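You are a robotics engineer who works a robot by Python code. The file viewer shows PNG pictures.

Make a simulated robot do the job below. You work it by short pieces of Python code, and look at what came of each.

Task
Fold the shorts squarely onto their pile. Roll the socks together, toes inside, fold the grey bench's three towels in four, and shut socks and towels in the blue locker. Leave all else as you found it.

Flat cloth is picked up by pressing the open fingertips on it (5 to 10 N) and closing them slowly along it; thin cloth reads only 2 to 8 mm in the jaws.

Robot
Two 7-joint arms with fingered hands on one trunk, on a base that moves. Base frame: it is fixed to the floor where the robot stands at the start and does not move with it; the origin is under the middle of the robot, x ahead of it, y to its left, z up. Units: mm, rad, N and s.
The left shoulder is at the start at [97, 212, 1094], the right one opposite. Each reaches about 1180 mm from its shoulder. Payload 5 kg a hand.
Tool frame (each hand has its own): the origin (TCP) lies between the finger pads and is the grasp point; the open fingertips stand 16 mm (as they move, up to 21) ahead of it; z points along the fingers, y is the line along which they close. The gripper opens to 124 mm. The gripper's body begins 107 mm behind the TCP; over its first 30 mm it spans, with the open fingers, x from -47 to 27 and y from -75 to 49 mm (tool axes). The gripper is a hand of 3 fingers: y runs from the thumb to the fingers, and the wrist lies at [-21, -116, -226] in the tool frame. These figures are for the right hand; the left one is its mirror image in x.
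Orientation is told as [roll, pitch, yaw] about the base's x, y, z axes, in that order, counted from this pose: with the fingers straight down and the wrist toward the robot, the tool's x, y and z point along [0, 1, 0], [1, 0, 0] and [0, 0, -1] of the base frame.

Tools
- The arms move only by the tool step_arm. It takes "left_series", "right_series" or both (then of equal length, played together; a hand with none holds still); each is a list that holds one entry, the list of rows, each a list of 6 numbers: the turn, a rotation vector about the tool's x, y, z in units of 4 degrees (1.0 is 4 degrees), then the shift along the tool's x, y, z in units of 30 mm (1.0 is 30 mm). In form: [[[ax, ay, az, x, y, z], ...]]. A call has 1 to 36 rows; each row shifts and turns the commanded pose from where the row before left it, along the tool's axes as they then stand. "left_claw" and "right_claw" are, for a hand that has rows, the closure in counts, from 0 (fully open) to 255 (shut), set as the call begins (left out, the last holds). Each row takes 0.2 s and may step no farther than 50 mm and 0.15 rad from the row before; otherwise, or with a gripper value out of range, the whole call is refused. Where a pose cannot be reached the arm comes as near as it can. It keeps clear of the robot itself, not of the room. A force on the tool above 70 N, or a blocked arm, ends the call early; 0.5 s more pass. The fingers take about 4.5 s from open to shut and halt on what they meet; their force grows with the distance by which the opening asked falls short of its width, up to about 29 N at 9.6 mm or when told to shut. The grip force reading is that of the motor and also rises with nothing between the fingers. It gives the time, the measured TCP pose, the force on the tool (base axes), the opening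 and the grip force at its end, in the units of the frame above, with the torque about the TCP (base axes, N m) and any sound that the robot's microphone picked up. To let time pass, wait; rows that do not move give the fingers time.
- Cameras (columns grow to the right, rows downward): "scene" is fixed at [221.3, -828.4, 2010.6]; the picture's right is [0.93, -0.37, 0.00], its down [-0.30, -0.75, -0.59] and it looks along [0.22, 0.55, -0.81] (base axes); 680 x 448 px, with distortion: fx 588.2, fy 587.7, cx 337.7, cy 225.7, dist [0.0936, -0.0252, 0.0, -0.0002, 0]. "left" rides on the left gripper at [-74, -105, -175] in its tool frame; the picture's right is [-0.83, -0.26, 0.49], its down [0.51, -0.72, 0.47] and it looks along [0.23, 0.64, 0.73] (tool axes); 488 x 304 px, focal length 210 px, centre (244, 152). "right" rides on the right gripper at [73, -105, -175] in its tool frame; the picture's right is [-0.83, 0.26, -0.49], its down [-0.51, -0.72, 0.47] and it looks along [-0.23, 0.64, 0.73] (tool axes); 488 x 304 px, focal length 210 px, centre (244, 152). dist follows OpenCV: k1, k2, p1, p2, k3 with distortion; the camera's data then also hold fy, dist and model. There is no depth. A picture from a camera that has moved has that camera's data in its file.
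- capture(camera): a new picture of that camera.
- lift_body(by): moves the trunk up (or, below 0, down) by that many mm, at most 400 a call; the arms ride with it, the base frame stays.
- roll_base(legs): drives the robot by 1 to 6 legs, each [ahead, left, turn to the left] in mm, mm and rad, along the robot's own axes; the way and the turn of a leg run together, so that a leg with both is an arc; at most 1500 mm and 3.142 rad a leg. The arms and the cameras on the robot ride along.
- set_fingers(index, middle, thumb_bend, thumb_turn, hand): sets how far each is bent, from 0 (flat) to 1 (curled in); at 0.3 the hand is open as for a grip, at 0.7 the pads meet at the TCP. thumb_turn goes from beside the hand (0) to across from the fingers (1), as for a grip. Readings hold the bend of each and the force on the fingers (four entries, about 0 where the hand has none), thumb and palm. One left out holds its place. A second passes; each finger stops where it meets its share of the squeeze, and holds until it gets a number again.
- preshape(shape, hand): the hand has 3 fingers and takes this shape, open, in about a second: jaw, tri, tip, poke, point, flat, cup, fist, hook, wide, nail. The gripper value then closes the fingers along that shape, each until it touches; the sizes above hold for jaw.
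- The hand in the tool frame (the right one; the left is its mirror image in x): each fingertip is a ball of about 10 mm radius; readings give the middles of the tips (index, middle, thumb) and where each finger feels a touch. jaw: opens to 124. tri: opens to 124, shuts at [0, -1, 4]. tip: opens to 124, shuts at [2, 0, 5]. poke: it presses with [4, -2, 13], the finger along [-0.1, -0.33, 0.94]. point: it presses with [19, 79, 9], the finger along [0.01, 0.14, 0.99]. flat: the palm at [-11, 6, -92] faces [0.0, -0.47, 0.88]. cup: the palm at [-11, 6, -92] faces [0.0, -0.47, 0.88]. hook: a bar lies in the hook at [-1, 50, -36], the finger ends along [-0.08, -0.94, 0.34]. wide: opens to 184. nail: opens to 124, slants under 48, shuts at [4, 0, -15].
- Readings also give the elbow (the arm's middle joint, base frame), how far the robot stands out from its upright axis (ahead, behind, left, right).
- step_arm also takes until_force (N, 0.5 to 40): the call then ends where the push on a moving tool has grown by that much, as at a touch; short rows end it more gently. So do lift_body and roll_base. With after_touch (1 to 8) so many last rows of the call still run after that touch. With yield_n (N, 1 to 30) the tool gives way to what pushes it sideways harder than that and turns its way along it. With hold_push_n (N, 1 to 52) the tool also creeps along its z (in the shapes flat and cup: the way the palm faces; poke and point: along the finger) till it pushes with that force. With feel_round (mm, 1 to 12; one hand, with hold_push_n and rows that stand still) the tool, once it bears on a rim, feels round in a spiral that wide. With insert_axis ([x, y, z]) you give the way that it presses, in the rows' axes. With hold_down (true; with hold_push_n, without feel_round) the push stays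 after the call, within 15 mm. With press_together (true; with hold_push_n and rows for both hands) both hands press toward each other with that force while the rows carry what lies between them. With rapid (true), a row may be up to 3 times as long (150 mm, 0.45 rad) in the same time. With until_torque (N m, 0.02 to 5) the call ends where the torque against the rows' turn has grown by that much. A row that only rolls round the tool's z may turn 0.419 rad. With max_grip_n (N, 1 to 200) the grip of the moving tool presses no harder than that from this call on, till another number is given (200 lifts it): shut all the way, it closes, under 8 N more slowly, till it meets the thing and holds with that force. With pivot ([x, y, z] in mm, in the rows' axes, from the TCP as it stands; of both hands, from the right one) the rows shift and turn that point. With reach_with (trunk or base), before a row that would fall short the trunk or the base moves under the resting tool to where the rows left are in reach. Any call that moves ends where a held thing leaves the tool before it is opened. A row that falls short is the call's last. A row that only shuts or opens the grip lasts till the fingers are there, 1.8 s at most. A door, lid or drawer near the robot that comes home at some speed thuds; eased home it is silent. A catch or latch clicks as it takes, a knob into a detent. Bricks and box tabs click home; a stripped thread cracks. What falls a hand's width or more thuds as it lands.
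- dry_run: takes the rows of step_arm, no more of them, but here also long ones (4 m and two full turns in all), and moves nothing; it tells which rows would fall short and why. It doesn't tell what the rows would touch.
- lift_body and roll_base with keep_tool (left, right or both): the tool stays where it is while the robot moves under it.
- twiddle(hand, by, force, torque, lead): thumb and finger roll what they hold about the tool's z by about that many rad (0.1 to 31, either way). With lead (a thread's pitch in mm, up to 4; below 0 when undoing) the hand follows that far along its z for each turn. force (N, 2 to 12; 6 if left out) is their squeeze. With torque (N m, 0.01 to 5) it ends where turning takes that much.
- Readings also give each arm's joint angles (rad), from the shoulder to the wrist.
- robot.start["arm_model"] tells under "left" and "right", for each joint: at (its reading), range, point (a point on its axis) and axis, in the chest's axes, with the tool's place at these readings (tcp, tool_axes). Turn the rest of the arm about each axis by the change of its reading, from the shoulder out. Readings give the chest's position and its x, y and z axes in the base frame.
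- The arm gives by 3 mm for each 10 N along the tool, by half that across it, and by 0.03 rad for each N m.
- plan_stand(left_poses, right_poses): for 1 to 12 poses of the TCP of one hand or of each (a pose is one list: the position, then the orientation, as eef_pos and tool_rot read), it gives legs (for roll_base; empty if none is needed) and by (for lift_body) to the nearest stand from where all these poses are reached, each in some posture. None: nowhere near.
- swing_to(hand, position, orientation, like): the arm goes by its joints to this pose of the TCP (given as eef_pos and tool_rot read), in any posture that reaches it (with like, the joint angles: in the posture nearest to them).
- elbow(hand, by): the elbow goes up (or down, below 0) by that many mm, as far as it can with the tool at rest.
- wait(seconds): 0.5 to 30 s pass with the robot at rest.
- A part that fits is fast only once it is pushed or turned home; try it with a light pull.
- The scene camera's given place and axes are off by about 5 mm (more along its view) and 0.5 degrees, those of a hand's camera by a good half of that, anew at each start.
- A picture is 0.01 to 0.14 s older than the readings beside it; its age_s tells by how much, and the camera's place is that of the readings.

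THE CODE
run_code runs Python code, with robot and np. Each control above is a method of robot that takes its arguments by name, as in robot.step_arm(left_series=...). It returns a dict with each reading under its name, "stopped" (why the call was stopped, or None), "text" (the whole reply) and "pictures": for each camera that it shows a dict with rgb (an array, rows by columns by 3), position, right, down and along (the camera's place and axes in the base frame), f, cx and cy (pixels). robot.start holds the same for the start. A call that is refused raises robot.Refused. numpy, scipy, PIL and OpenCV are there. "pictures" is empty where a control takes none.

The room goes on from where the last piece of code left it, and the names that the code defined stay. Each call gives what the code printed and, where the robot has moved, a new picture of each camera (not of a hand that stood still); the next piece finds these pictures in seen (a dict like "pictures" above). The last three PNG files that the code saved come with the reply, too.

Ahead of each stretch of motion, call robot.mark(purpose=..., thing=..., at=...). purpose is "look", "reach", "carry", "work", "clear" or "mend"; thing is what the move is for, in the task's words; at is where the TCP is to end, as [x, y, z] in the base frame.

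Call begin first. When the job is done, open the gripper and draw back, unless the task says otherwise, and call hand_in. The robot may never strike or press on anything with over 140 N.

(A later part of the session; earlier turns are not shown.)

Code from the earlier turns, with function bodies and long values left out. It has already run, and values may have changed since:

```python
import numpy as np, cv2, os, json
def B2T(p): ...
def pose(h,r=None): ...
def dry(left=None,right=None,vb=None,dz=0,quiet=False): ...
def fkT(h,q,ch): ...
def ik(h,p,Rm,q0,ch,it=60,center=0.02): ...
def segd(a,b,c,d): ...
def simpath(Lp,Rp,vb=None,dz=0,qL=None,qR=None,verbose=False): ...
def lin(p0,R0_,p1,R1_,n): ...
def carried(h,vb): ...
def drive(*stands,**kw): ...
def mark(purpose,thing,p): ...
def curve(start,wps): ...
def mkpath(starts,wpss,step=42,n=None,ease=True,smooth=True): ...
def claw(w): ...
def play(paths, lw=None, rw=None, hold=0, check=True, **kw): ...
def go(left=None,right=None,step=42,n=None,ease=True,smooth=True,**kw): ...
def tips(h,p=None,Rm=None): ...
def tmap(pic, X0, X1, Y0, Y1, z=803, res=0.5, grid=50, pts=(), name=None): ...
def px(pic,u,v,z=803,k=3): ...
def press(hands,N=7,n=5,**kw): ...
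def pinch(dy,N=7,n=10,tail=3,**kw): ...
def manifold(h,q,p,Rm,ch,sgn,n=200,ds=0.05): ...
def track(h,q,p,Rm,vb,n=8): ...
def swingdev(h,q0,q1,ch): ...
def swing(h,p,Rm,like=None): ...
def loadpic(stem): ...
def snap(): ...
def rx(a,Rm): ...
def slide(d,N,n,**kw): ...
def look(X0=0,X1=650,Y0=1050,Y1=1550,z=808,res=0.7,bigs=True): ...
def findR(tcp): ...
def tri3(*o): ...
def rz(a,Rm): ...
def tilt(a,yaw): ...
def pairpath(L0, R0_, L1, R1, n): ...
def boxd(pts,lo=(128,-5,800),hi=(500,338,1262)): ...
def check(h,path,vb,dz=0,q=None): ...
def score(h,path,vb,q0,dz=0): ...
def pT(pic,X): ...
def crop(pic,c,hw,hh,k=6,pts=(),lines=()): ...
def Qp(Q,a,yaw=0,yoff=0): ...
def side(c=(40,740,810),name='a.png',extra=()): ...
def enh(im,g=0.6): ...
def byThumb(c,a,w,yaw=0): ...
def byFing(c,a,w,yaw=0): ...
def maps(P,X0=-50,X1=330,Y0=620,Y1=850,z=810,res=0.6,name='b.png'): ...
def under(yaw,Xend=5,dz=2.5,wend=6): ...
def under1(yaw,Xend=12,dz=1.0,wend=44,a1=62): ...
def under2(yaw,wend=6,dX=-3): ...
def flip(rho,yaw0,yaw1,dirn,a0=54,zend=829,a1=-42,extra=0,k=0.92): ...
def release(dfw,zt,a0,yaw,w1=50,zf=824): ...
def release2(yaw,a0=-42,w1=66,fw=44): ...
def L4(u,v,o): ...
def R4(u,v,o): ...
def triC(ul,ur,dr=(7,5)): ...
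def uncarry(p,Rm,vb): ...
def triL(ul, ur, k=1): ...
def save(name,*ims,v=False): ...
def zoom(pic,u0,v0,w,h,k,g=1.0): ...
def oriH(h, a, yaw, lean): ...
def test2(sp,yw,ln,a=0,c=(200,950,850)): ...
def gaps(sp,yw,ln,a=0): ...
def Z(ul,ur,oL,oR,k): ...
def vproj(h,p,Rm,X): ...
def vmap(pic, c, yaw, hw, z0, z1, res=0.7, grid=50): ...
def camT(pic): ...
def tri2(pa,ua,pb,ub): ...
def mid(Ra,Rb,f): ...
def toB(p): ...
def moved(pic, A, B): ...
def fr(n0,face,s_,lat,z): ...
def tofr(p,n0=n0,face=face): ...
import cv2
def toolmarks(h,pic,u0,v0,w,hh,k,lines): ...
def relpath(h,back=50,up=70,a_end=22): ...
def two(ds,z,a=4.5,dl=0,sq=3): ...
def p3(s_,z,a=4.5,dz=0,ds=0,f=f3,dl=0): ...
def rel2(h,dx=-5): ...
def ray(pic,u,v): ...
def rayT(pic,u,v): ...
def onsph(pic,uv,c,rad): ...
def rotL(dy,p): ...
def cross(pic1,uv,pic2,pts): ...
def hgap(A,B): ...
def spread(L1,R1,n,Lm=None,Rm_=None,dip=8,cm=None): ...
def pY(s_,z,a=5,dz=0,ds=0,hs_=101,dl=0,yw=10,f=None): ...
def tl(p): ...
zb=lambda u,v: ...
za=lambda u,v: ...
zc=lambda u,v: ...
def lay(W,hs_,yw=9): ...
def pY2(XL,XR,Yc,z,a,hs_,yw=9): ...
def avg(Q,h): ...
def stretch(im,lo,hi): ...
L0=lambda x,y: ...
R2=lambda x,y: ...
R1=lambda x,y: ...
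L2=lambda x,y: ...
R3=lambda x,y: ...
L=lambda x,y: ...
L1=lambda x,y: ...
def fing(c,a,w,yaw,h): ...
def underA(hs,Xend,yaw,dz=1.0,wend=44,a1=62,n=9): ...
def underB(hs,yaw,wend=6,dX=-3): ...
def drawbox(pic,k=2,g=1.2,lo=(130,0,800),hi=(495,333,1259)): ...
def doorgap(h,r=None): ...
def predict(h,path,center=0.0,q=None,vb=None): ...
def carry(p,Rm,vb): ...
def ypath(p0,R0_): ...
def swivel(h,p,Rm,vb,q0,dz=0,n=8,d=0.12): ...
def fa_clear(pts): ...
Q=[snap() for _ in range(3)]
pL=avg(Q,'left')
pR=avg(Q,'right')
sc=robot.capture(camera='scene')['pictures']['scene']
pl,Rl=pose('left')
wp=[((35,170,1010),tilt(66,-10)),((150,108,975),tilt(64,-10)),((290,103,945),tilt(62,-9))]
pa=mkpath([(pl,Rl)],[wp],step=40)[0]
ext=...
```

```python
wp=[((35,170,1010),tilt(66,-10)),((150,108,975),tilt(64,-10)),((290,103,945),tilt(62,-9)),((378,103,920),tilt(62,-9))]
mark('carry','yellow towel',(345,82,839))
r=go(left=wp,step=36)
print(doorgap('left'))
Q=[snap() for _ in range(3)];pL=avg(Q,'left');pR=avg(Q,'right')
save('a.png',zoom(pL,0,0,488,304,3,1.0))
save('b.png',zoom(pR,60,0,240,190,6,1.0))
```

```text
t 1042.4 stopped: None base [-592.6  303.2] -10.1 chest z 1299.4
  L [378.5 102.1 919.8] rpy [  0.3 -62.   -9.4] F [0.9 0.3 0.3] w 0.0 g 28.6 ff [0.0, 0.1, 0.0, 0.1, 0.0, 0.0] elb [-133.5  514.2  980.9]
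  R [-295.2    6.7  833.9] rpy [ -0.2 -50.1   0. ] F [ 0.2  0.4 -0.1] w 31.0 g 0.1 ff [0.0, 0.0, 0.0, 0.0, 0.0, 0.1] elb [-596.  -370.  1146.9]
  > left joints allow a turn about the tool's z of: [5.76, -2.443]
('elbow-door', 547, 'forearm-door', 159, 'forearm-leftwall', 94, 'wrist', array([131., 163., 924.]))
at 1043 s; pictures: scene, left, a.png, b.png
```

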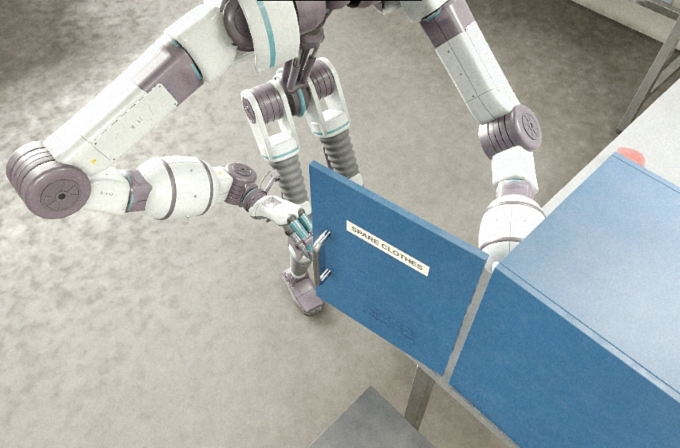

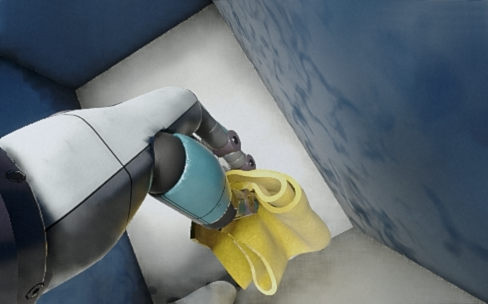

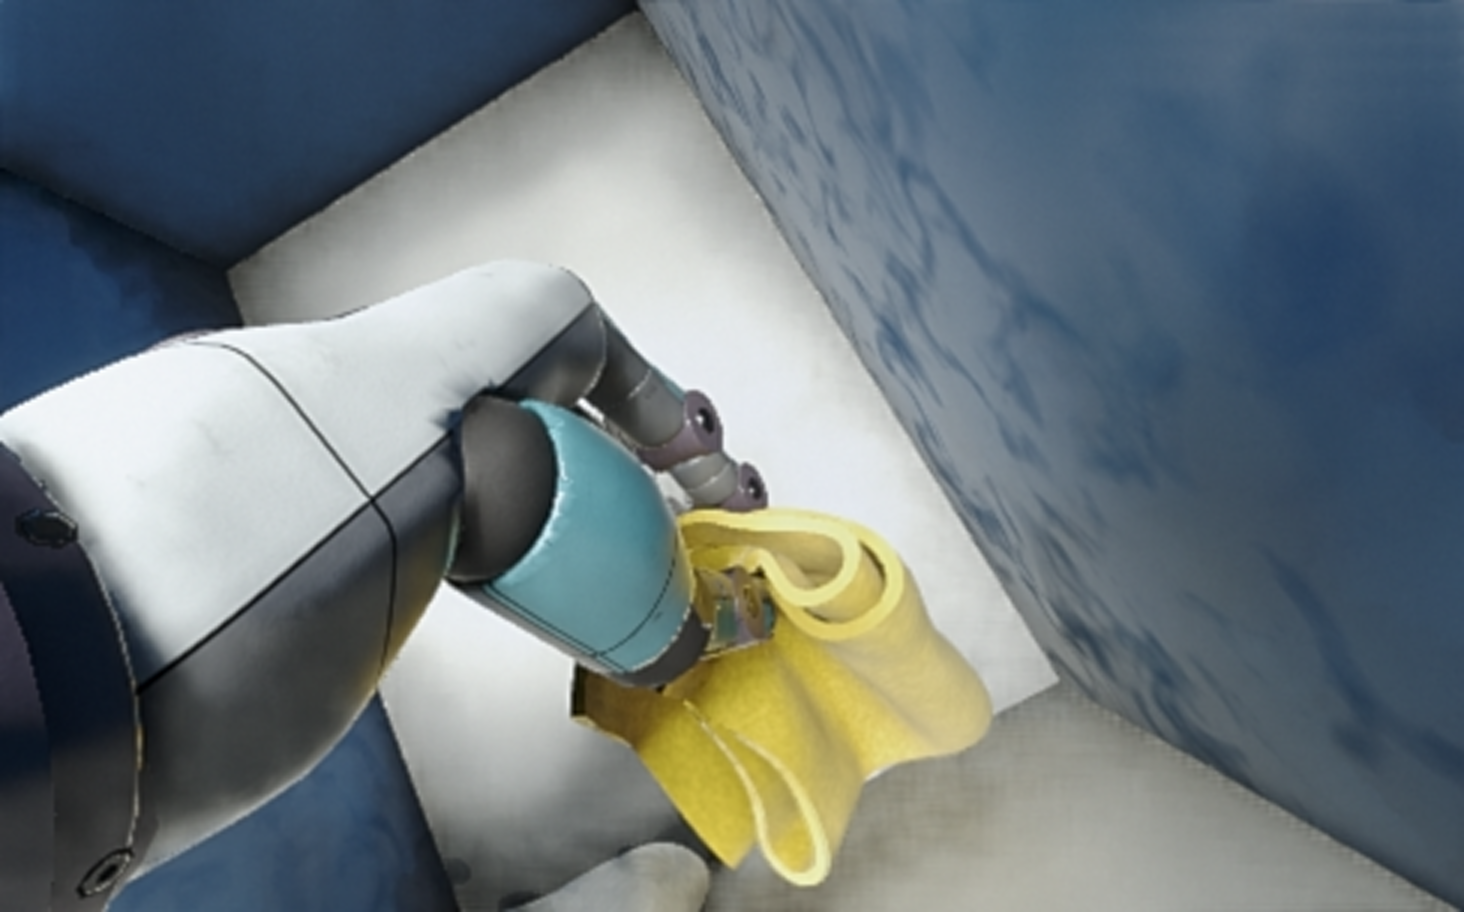

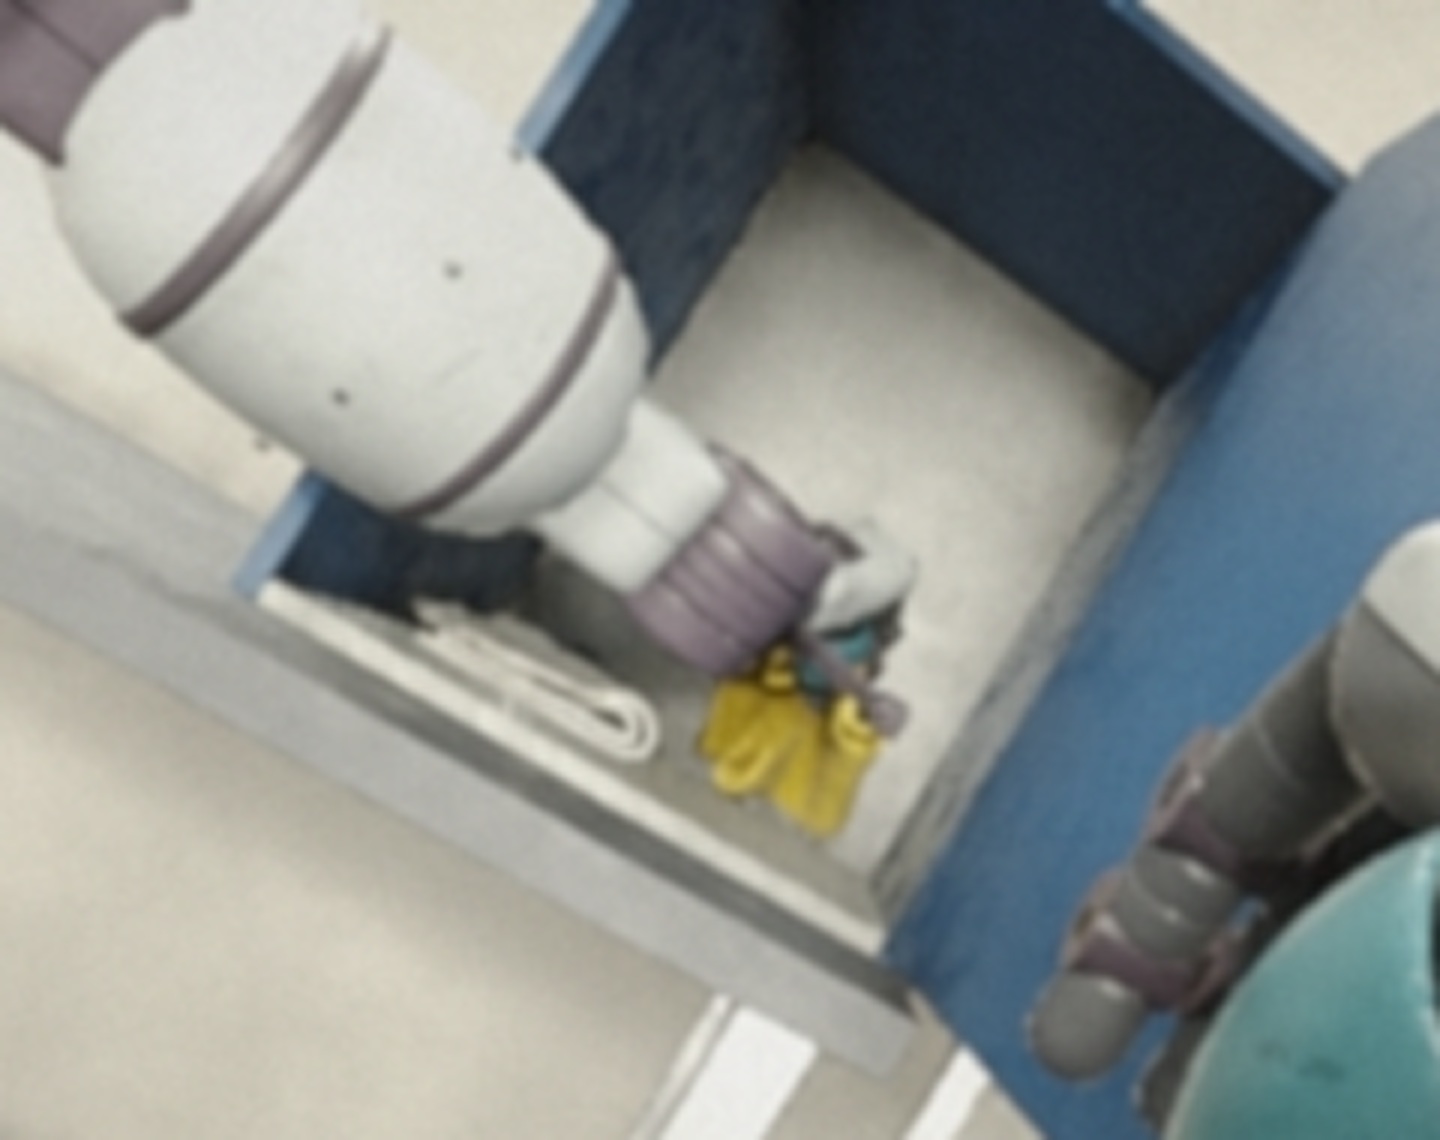

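```python
print([px(pL,u-1,v-1,z,3).round().tolist() for z in (810,815) for (u,v) in ((1058,680),(1440,905))])
wp=[((376,102,903),tilt(62,-9.5)),((360,98,893),tilt(60,-10)),((333,91,881),tilt(57,-11)),((300,84,860),tilt(52,-12)),((283,81,843),tilt(48,-12))]
r=go(left=wp,n=12)
Q=[snap() for _ in range(3)];pL=avg(Q,'left');pR=avg(Q,'right')
save('a.png',zoom(pL,100,100,320,204,4,1.0))
save('b.png',zoom(pR,100,70,130,100,10,1.0))
```

```text
[[513.0, 1.0, 810.0], [305.0, 2.0, 810.0], [495.0, 4.0, 815.0], [298.0, 5.0, 815.0]]
t 1046.2 stopped: None base [-592.6  303.2] -10.1 chest z 1299.0
  L [281.9  80.4 843.1] rpy [ -0.4 -48.1 -11.5] F [1.2 0.3 0.1] w 0.0 g 29.4 ff [0.0, 0.0, 0.0, 0.0, 0.1, 0.0] elb [-168.1  537.4  945. ]
  R [-295.2    6.7  834. ] rpy [ -0.2 -50.1   0. ] F [0.5 0.2 0. ] w 31.0 g 0.0 ff [0.0, 0.1, 0.0, 0.0, 0.0, 0.1] elb [-596.  -370.  1146.9]
  > left joints allow a turn about the tool's z of: [2.094, -2.618]
at 1046 s; pictures: scene, left, a.png, b.png
```

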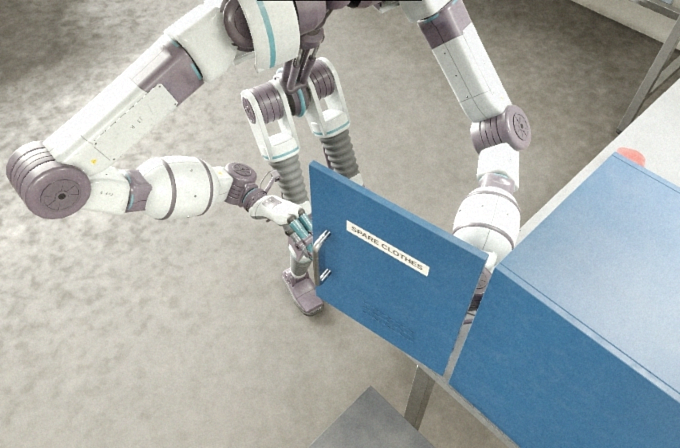

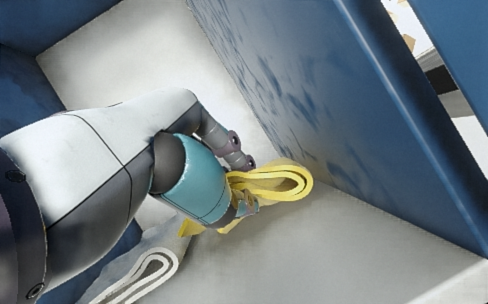

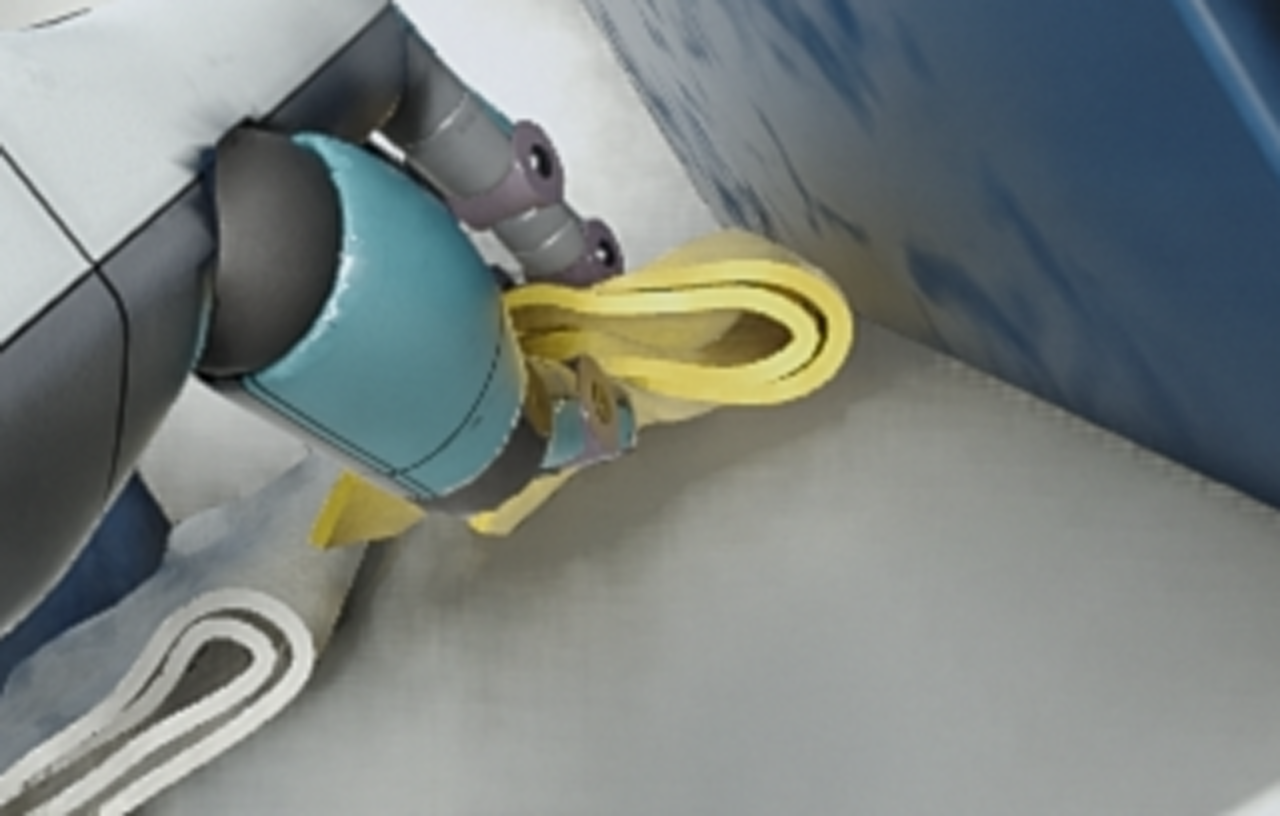

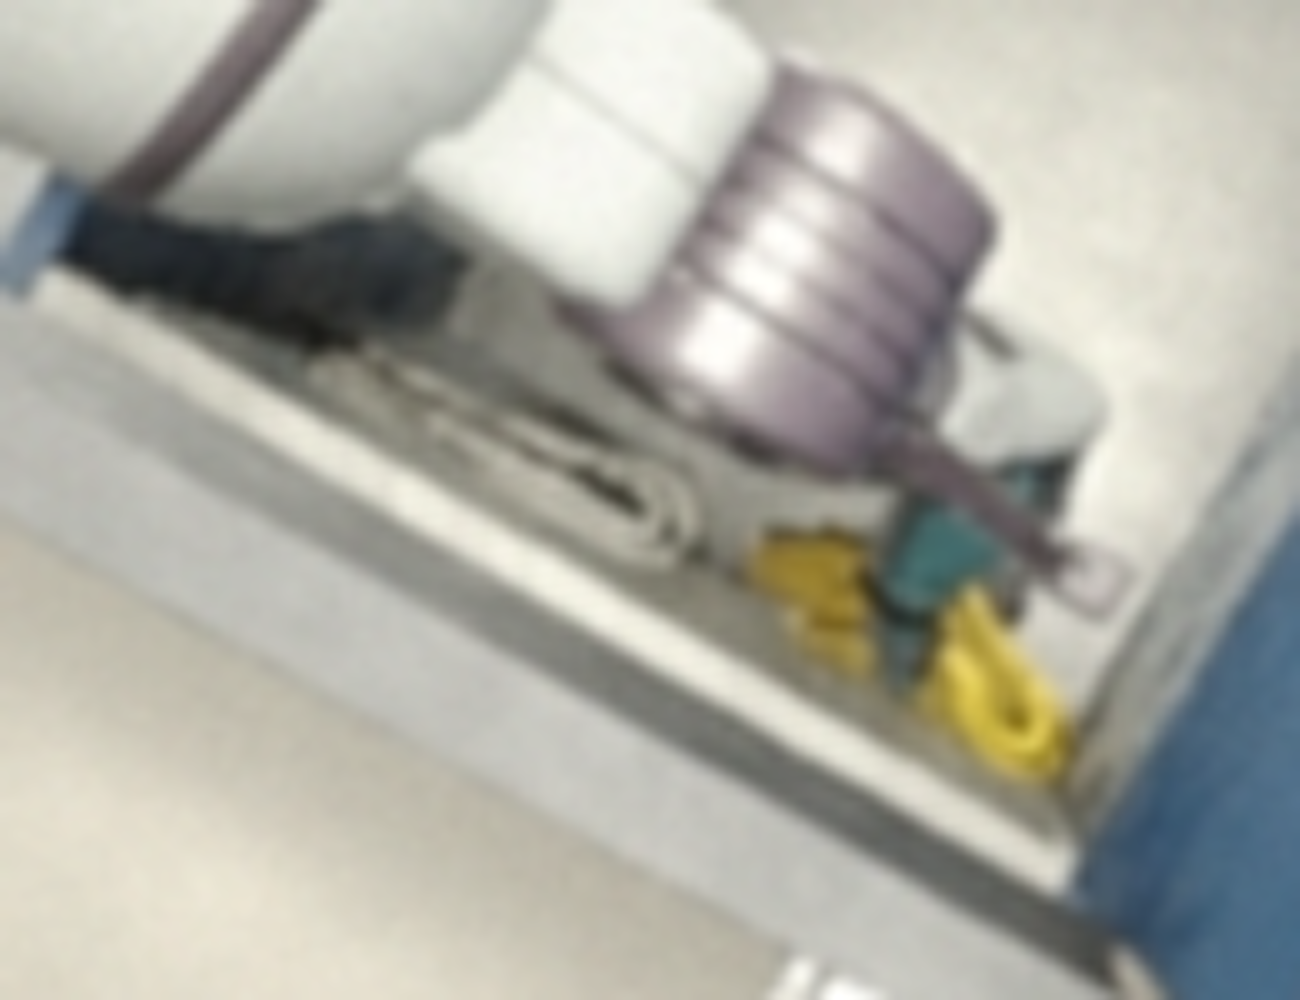

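```python
r=go(left=[((348,81,841.5),tilt(48,-12))],n=8)
print(doorgap('left'))
Q=[snap() for _ in range(3)];pL=avg(Q,'left');pR=avg(Q,'right')
save('a.png',zoom(pL,100,100,320,204,4,1.0))
save('b.png',zoom(pR,100,70,130,100,10,1.0))
```

```text
t 1048.6 stopped: None base [-592.6  303.2] -10.1 chest z 1299.5
  L [348.8  80.8 841.6] rpy [  0.  -48.1 -12. ] F [1.  0.6 0.3] w 0.0 g 28.9 ff [0.0, 0.1, 0.0, 0.0, 0.1, 0.0] elb [-145.   507.1  968.1]
  R [-295.3    6.7  834. ] rpy [ -0.2 -50.1   0. ] F [0.1 0.3 0.2] w 31.0 g 0.1 ff [0.0, 0.0, 0.1, 0.0, 0.0, 0.1] elb [-596.  -370.  1146.9]
  > left joints allow a turn about the tool's z of: [5.76, -2.443]
('elbow-door', 542, 'forearm-door', 147, 'forearm-leftwall', 113, 'wrist', array([113., 152., 906.]))
at 1049 s; pictures: scene, left, a.png, b.png
```

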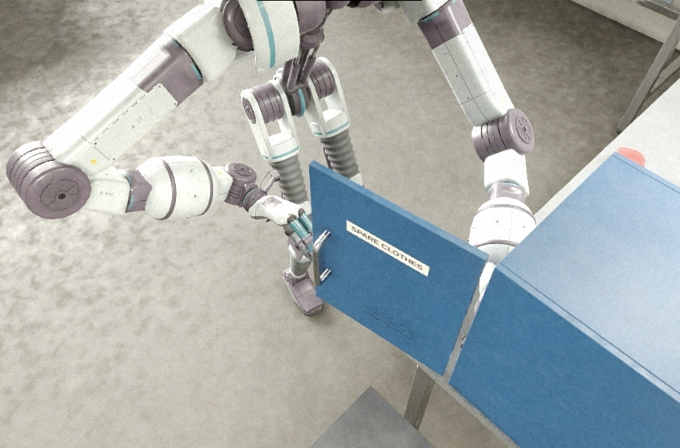

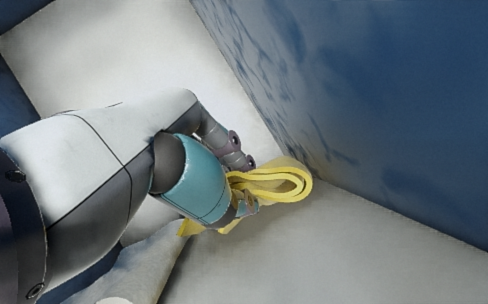

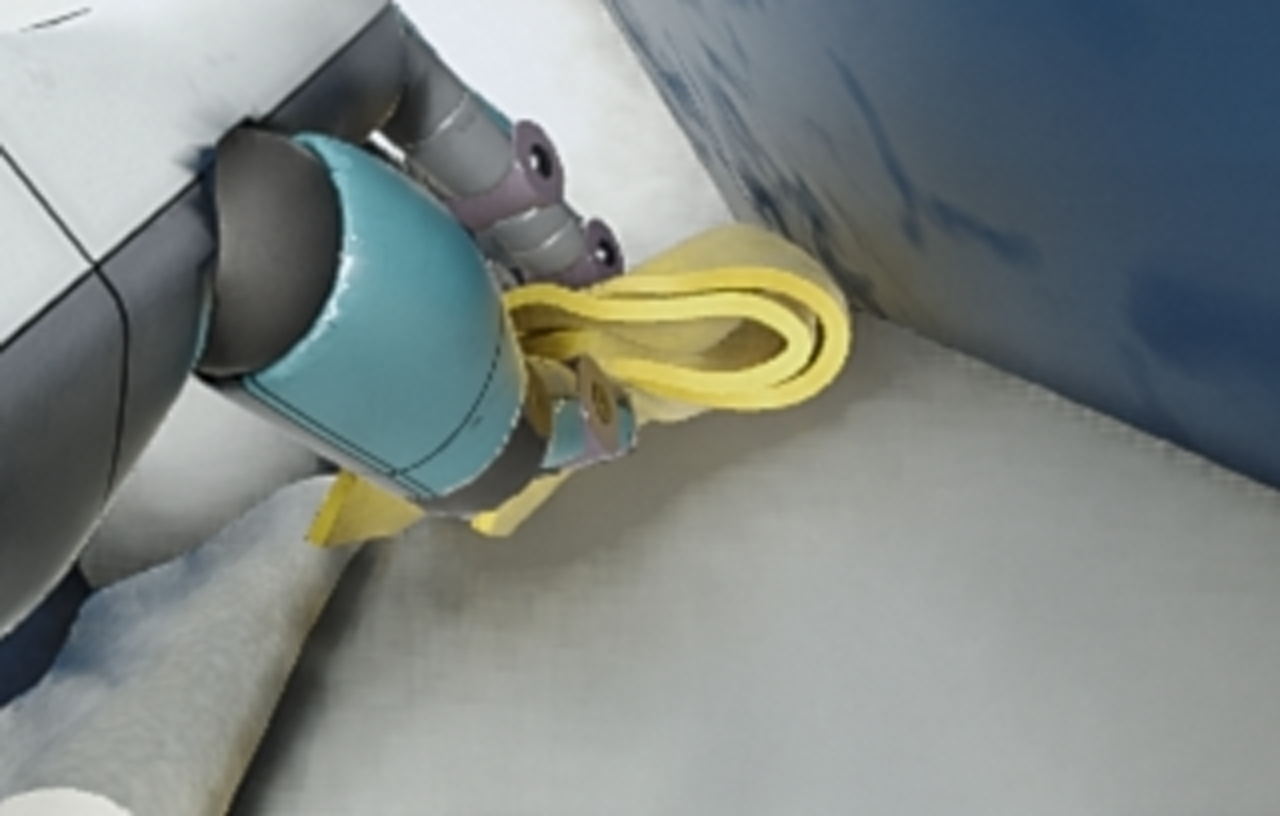

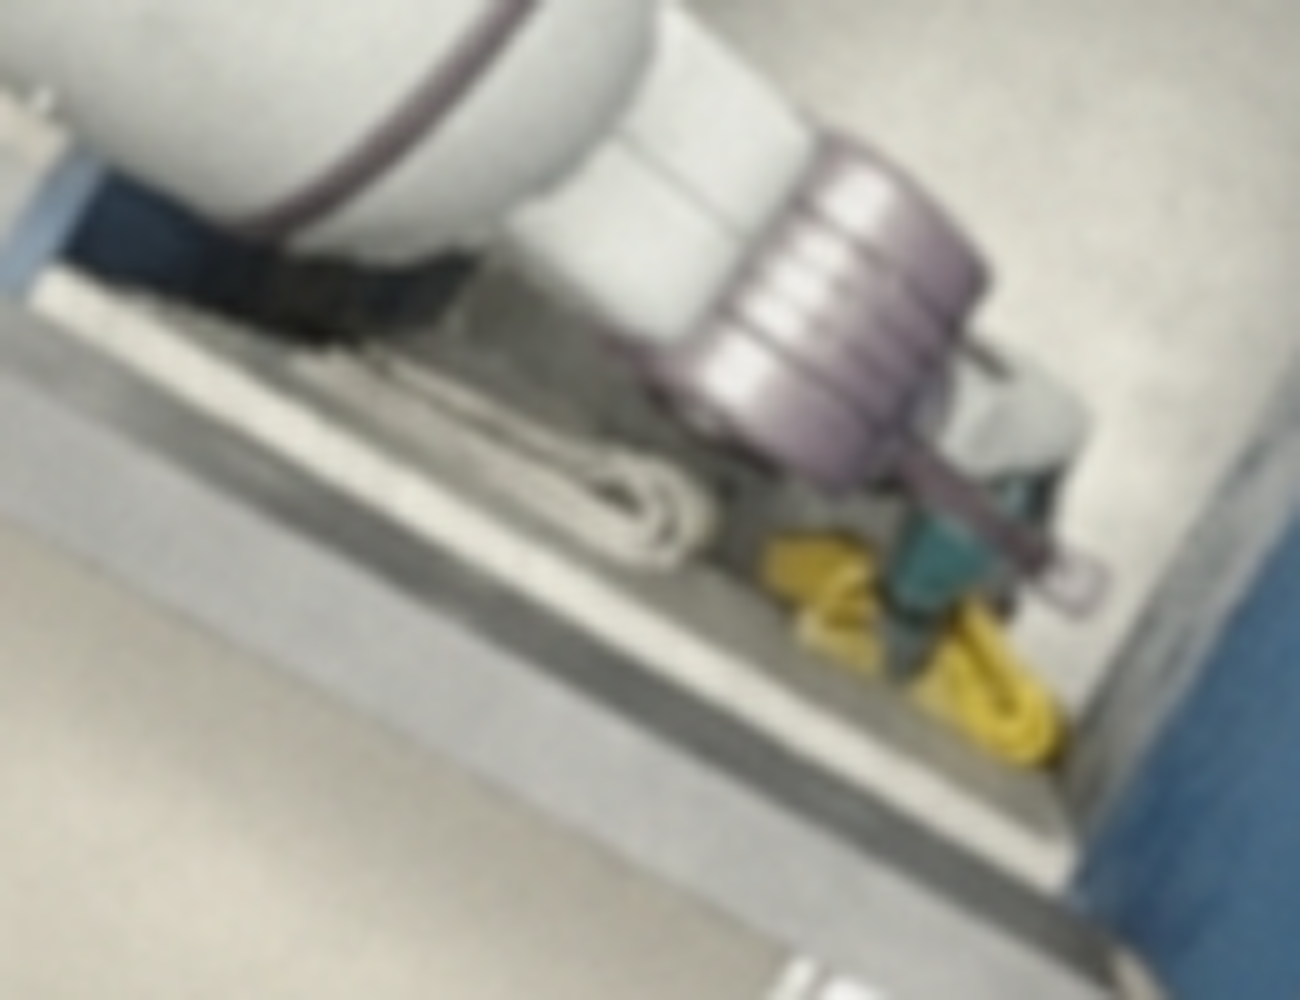

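```python
p,Rm=pose('left');y=-12
rel=[(p+[0,0,0.7],Rm),(p+[0,0,2],tilt(46,y)),(p+[-1,0,3.5],tilt(43,y)),(p+[-2,0,4.5],tilt(40,y)),(p+[-5,1,5.5],tilt(37,y)),(p+[-13,2,7],tilt(35,y)),(p+[-25,4,10],tilt(34,y)),(p+[-40,6,16],tilt(34,y)),(p+[-57,10,27],tilt(35,y)),(p+[-80,17,47],tilt(36,-11)),(p+[-105,28,74],tilt(37,-9)),(p+[-128,40,100],tilt(38,-7)),(p+[-143,48,116],tilt(38,-6)),(p+[-150,52,123],tilt(38,-5))]
predict('left',rel)
print(dry(left=rel,quiet=True))
```

```text
[349.  81. 842.] [1.17, 0.2, -1.1, 1.19, -0.76, -0.79, 1.6] err 0 elb [-145.  508.  967.] door 147 Lwall 113 hand R/L/floor (16, 114, 9)
[349.  81. 844.] [1.18, 0.21, -1.09, 1.2, -0.69, -0.79, 1.54] err 0 elb [-141.  509.  971.] door 147 Lwall 111 hand R/L/floor (16, 114, 10)
[348.  81. 845.] [1.19, 0.21, -1.09, 1.21, -0.58, -0.8, 1.46] err 0 elb [-137.  510.  976.] door 146 Lwall 108 hand R/L/floor (15, 115, 12)
[347.  81. 846.] [1.21, 0.22, -1.09, 1.23, -0.48, -0.82, 1.4] err 0 elb [-132.  511.  982.] door 145 Lwall 104 hand R/L/floor (14, 116, 13)
[344.  82. 847.] [1.22, 0.22, -1.09, 1.24, -0.39, -0.84, 1.33] err 0 elb [-127.  513.  987.] door 145 Lwall 102 hand R/L/floor (15, 116, 14)
[336.  83. 849.] [1.23, 0.23, -1.1, 1.27, -0.33, -0.87, 1.29] err 0 elb [-126.  517.  989.] door 145 Lwall 103 hand R/L/floor (15, 116, 15)
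[324.  85. 852.] [1.22, 0.25, -1.1, 1.32, -0.3, -0.91, 1.27] err 0 elb [-128.  525.  988.] door 147 Lwall 107 hand R/L/floor (17, 114, 18)
[309.  87. 858.] [1.21, 0.27, -1.1, 1.38, -0.3, -0.95, 1.26] err 0 elb [-131.  534.  984.] door 150 Lwall 115 hand R/L/floor (20, 112, 24)
[292.  91. 869.] [1.19, 0.29, -1.1, 1.45, -0.31, -0.98, 1.26] err 0 elb [-136.  547.  980.] door 158 Lwall 125 hand R/L/floor (48, 108, 35)
[269.  98. 889.] [1.17, 0.32, -1.09, 1.55, -0.33, -1.06, 1.25] err 0 elb [-142.  560.  976.] door 166 Lwall 141 hand R/L/floor (55, 123, 55)
[244. 109. 916.] [1.16, 0.34, -1.08, 1.66, -0.35, -1.16, 1.24] err 0 elb [-146.  572.  973.] door 175 Lwall 160 hand R/L/floor (67, 146, 82)
[221. 121. 942.] [1.15, 0.36, -1.08, 1.76, -0.37, -1.26, 1.23] err 0 elb [-150.  581.  971.] door 185 Lwall 178 hand R/L/floor (80, 138, 108)
[206. 129. 958.] [1.14, 0.37, -1.07, 1.82, -0.36, -1.32, 1.21] err 0 elb [-151.  587.  971.] door 192 Lwall 188 hand R/L/floor (88, 137, 124)
[199. 133. 965.] [1.14, 0.37, -1.07, 1.84, -0.37, -1.35, 1.21] err 0 elb [-152.  588.  970.] door 193 Lwall 194 hand R/L/floor (92, 134, 131)
every row is in reach
at 1049 s; pictures: scene
```

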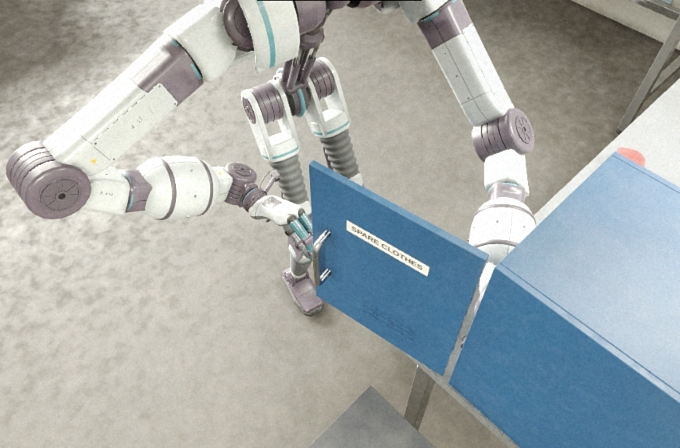

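```python
mark('clear','yellow towel',rel[-1][0])
r=play({'left':rel},lw=36)
Q=[snap() for _ in range(3)];pL=avg(Q,'left');pR=avg(Q,'right')
save('a.png',zoom(pL,100,100,320,204,4,1.0))
save('b.png',zoom(pR,100,70,130,100,10,1.0))
save('c.png',tmap(pL,150,520,-30,360,z=828,res=0.5))
```

```text
t 1052.7 stopped: None base [-592.6  303.1] -10.1 chest z 1299.7
  L [198.5 133.  965.9] rpy [  0.  -37.7  -5. ] F [1.  0.  0.2] w 36.8 g 0.0 ff [0.0, 0.0, 0.0, 0.0, 0.1, 0.1] elb [-150.4  588.3  972.8]
  R [-295.4    6.5  833.8] rpy [ -0.2 -50.1   0. ] F [ 0.5  0.1 -0.1] w 31.0 g 0.2 ff [0.0, 0.0, 0.0, 0.0, 0.0, 0.1] elb [-595.  -370.4 1147.1]
  > left joints allow a turn about the tool's z of: [5.061, -1.92]
at 1053 s; pictures: scene, left, a.png, b.png, c.png
```

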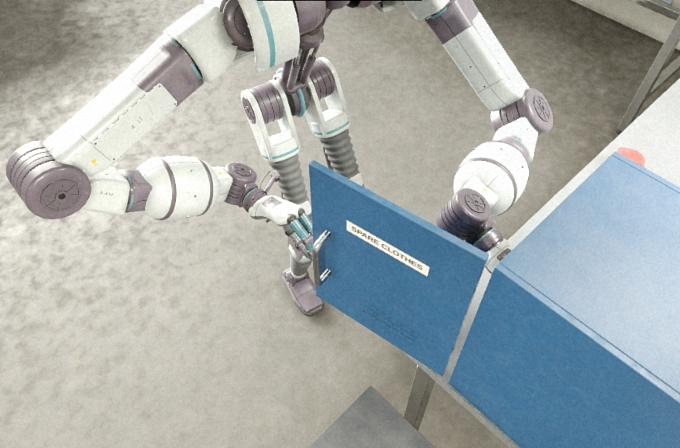

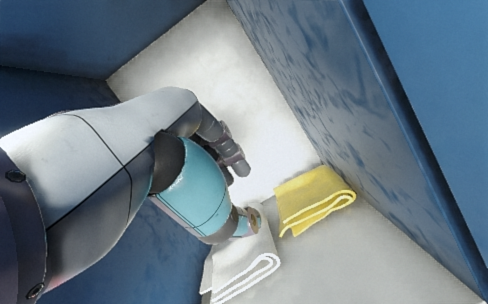

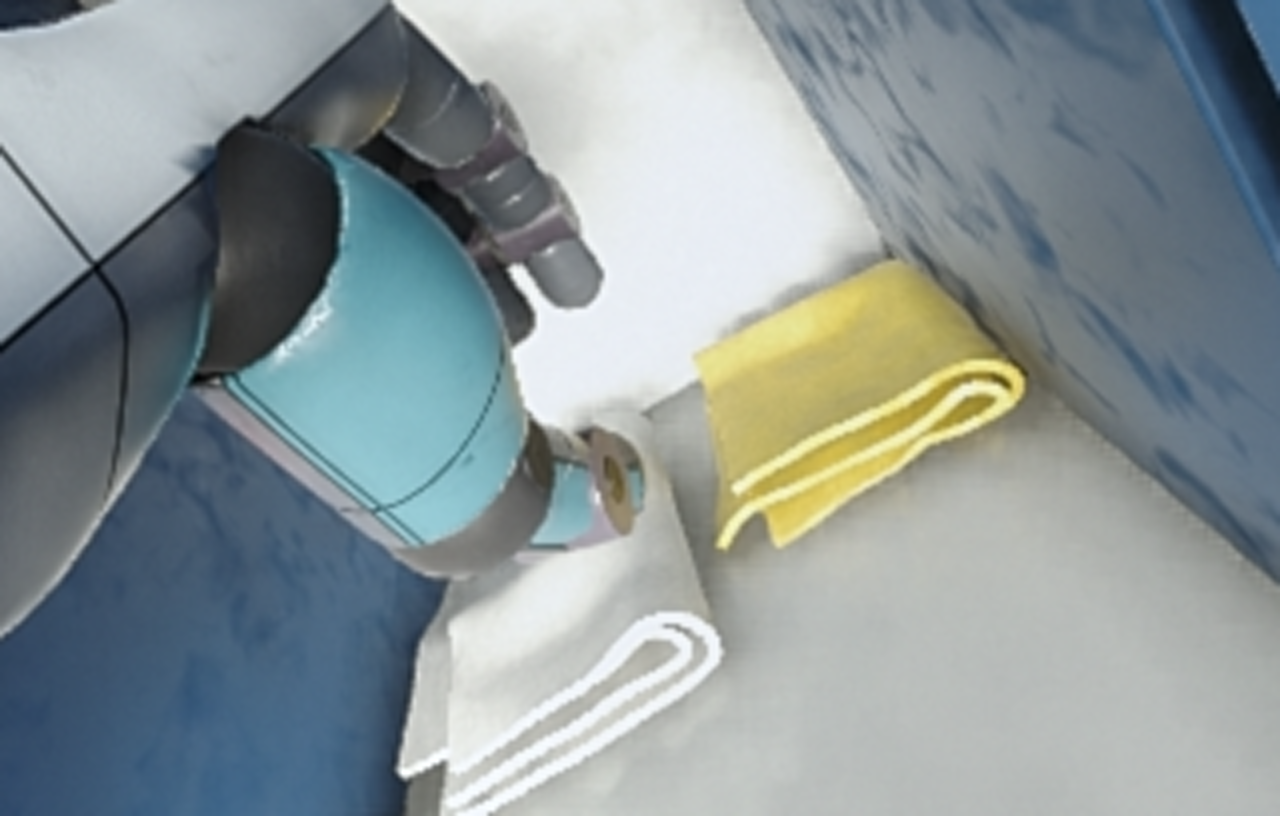

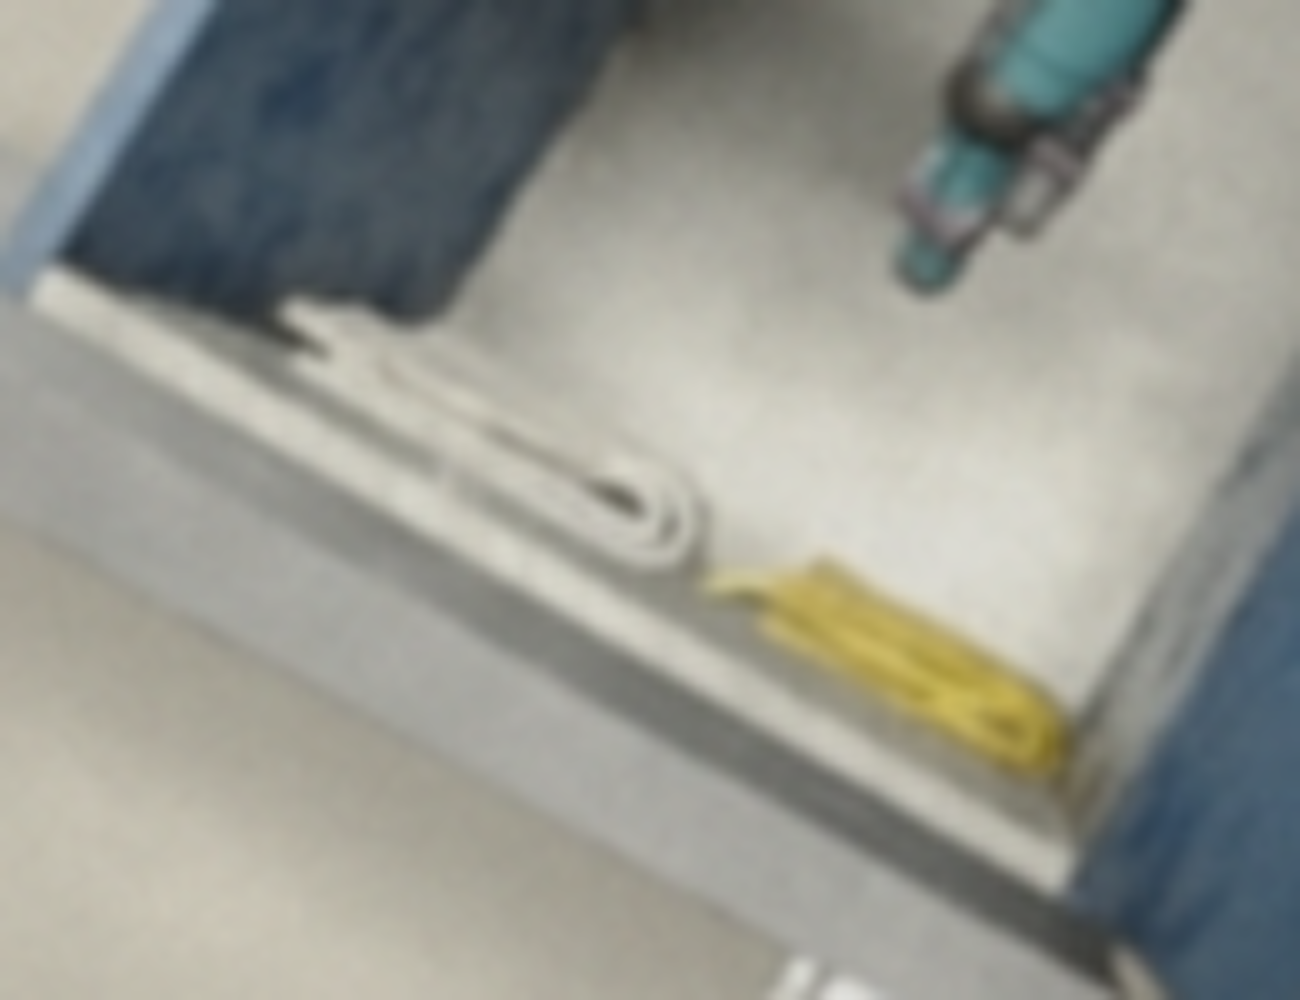

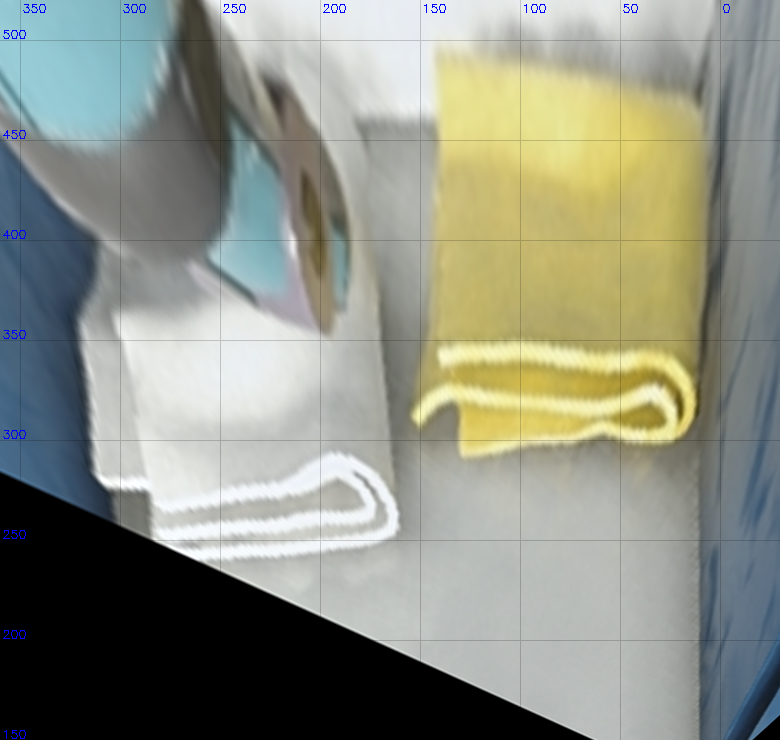

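```python
Q=[snap() for _ in range(6)];pL=avg(Q,'left');pR=avg(Q,'right')
save('a.png',zoom(pL,265,155,100,90,12,1.3))
g=pL['rgb'].astype(float);b=g[...,2]
save('b.png',np.repeat(cv2.resize(stretch(b[155:245,265:365],20,200),None,fx=12,fy=12,interpolation=cv2.INTER_CUBIC)[...,None],3,2))
```

```text
at 1053 s; pictures: a.png, b.png
```

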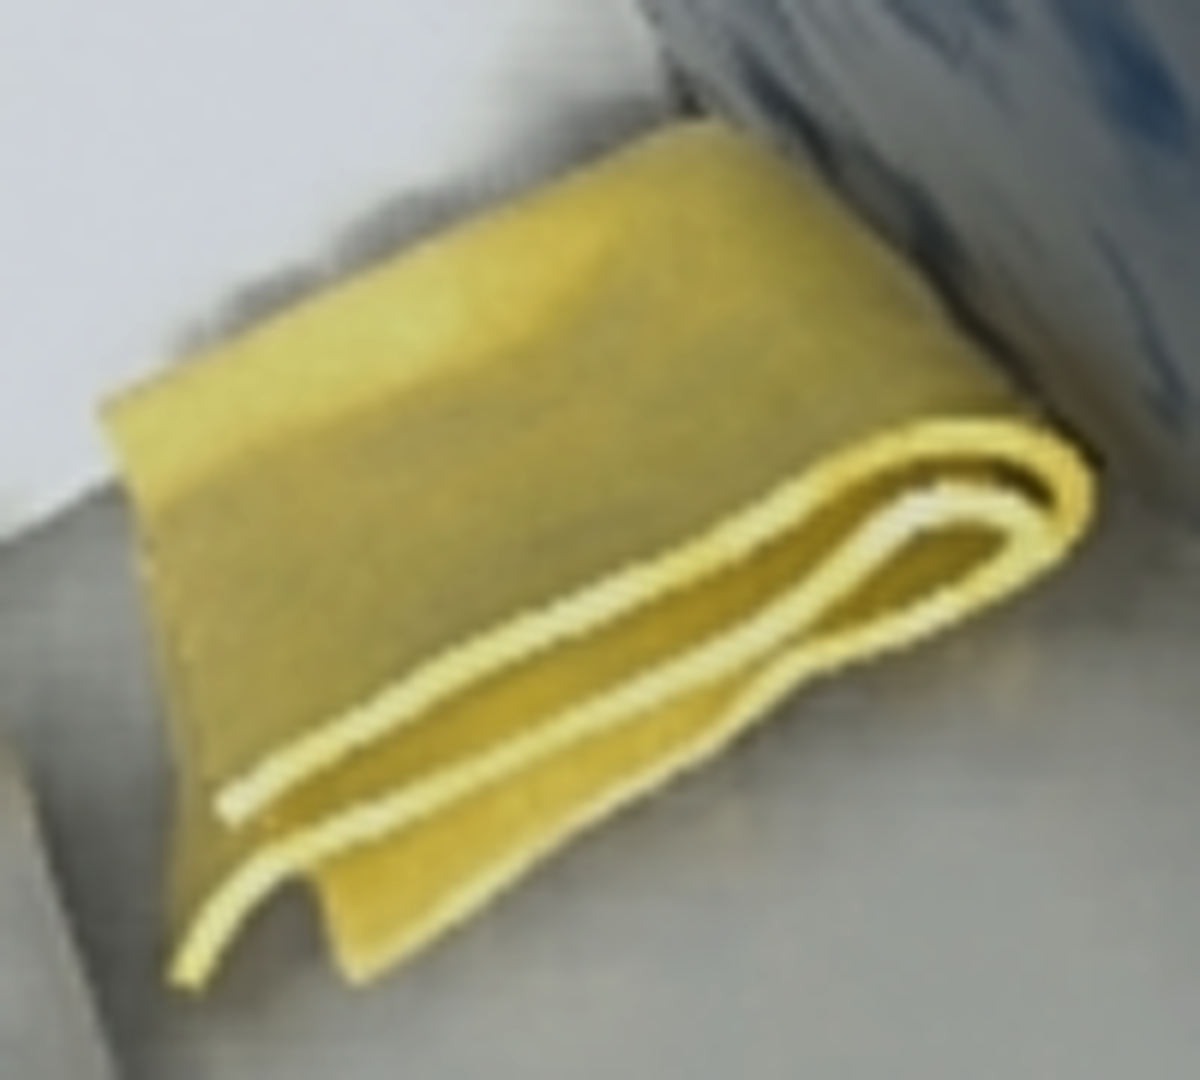

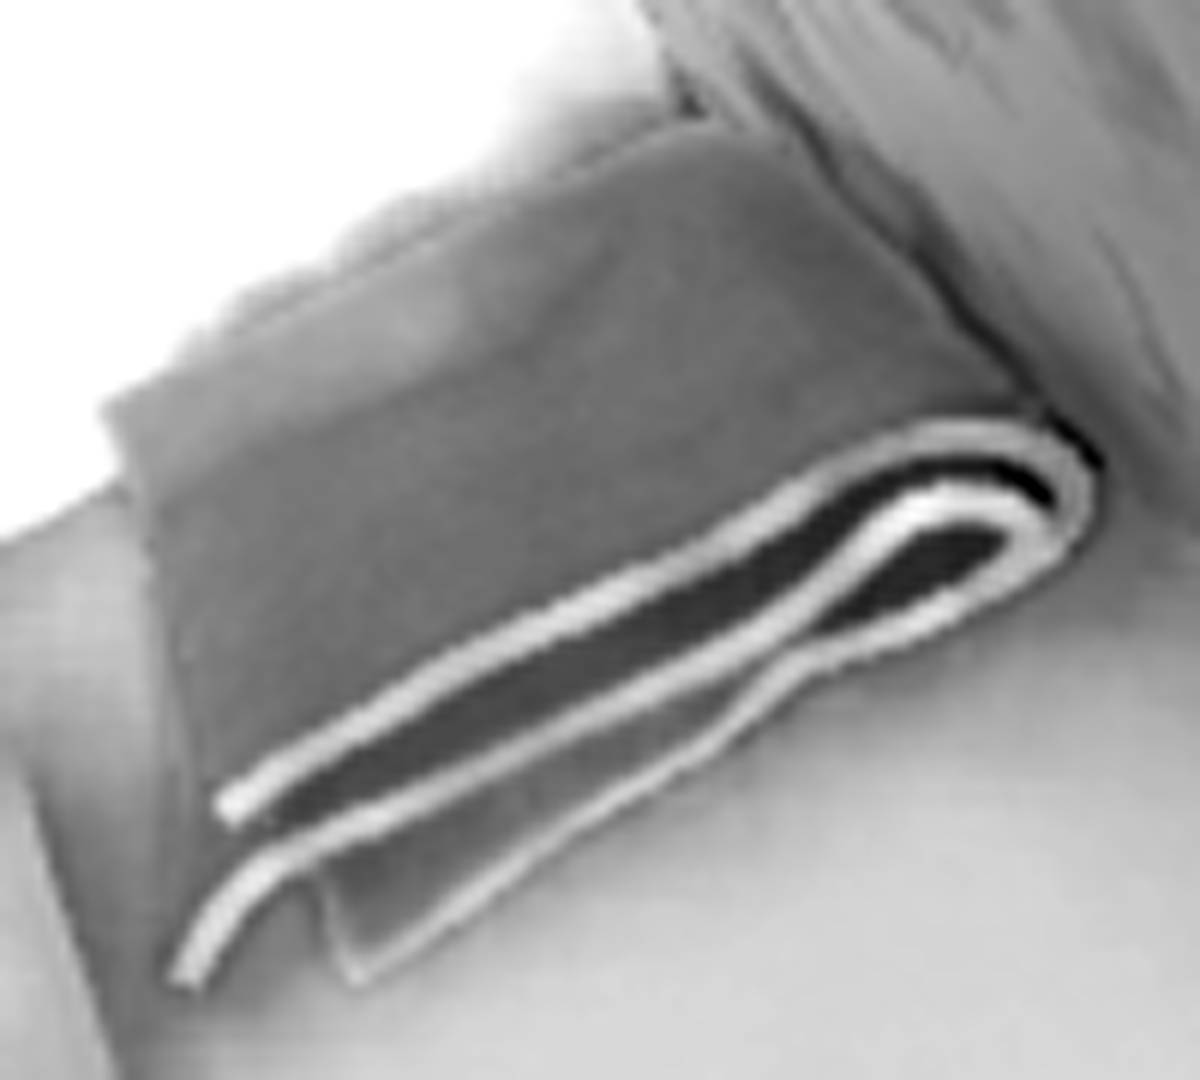

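```python
Q=[snap() for _ in range(12)];pR=avg(Q,'right')
im=pR['rgb'][118:155,163:213].astype(float)
from scipy.ndimage import gaussian_filter
big=cv2.resize(im,None,fx=24,fy=24,interpolation=cv2.INTER_LANCZOS4)
sh=big+1.2*(big-gaussian_filter(big,(24,24,0)))
M=cv2.getRotationMatrix2D((600,444),30,1)
save('a.png',cv2.warpAffine(stretch(sh,40,230),M,(1200,888)))
```

```text
at 1053 s; pictures: a.png
```

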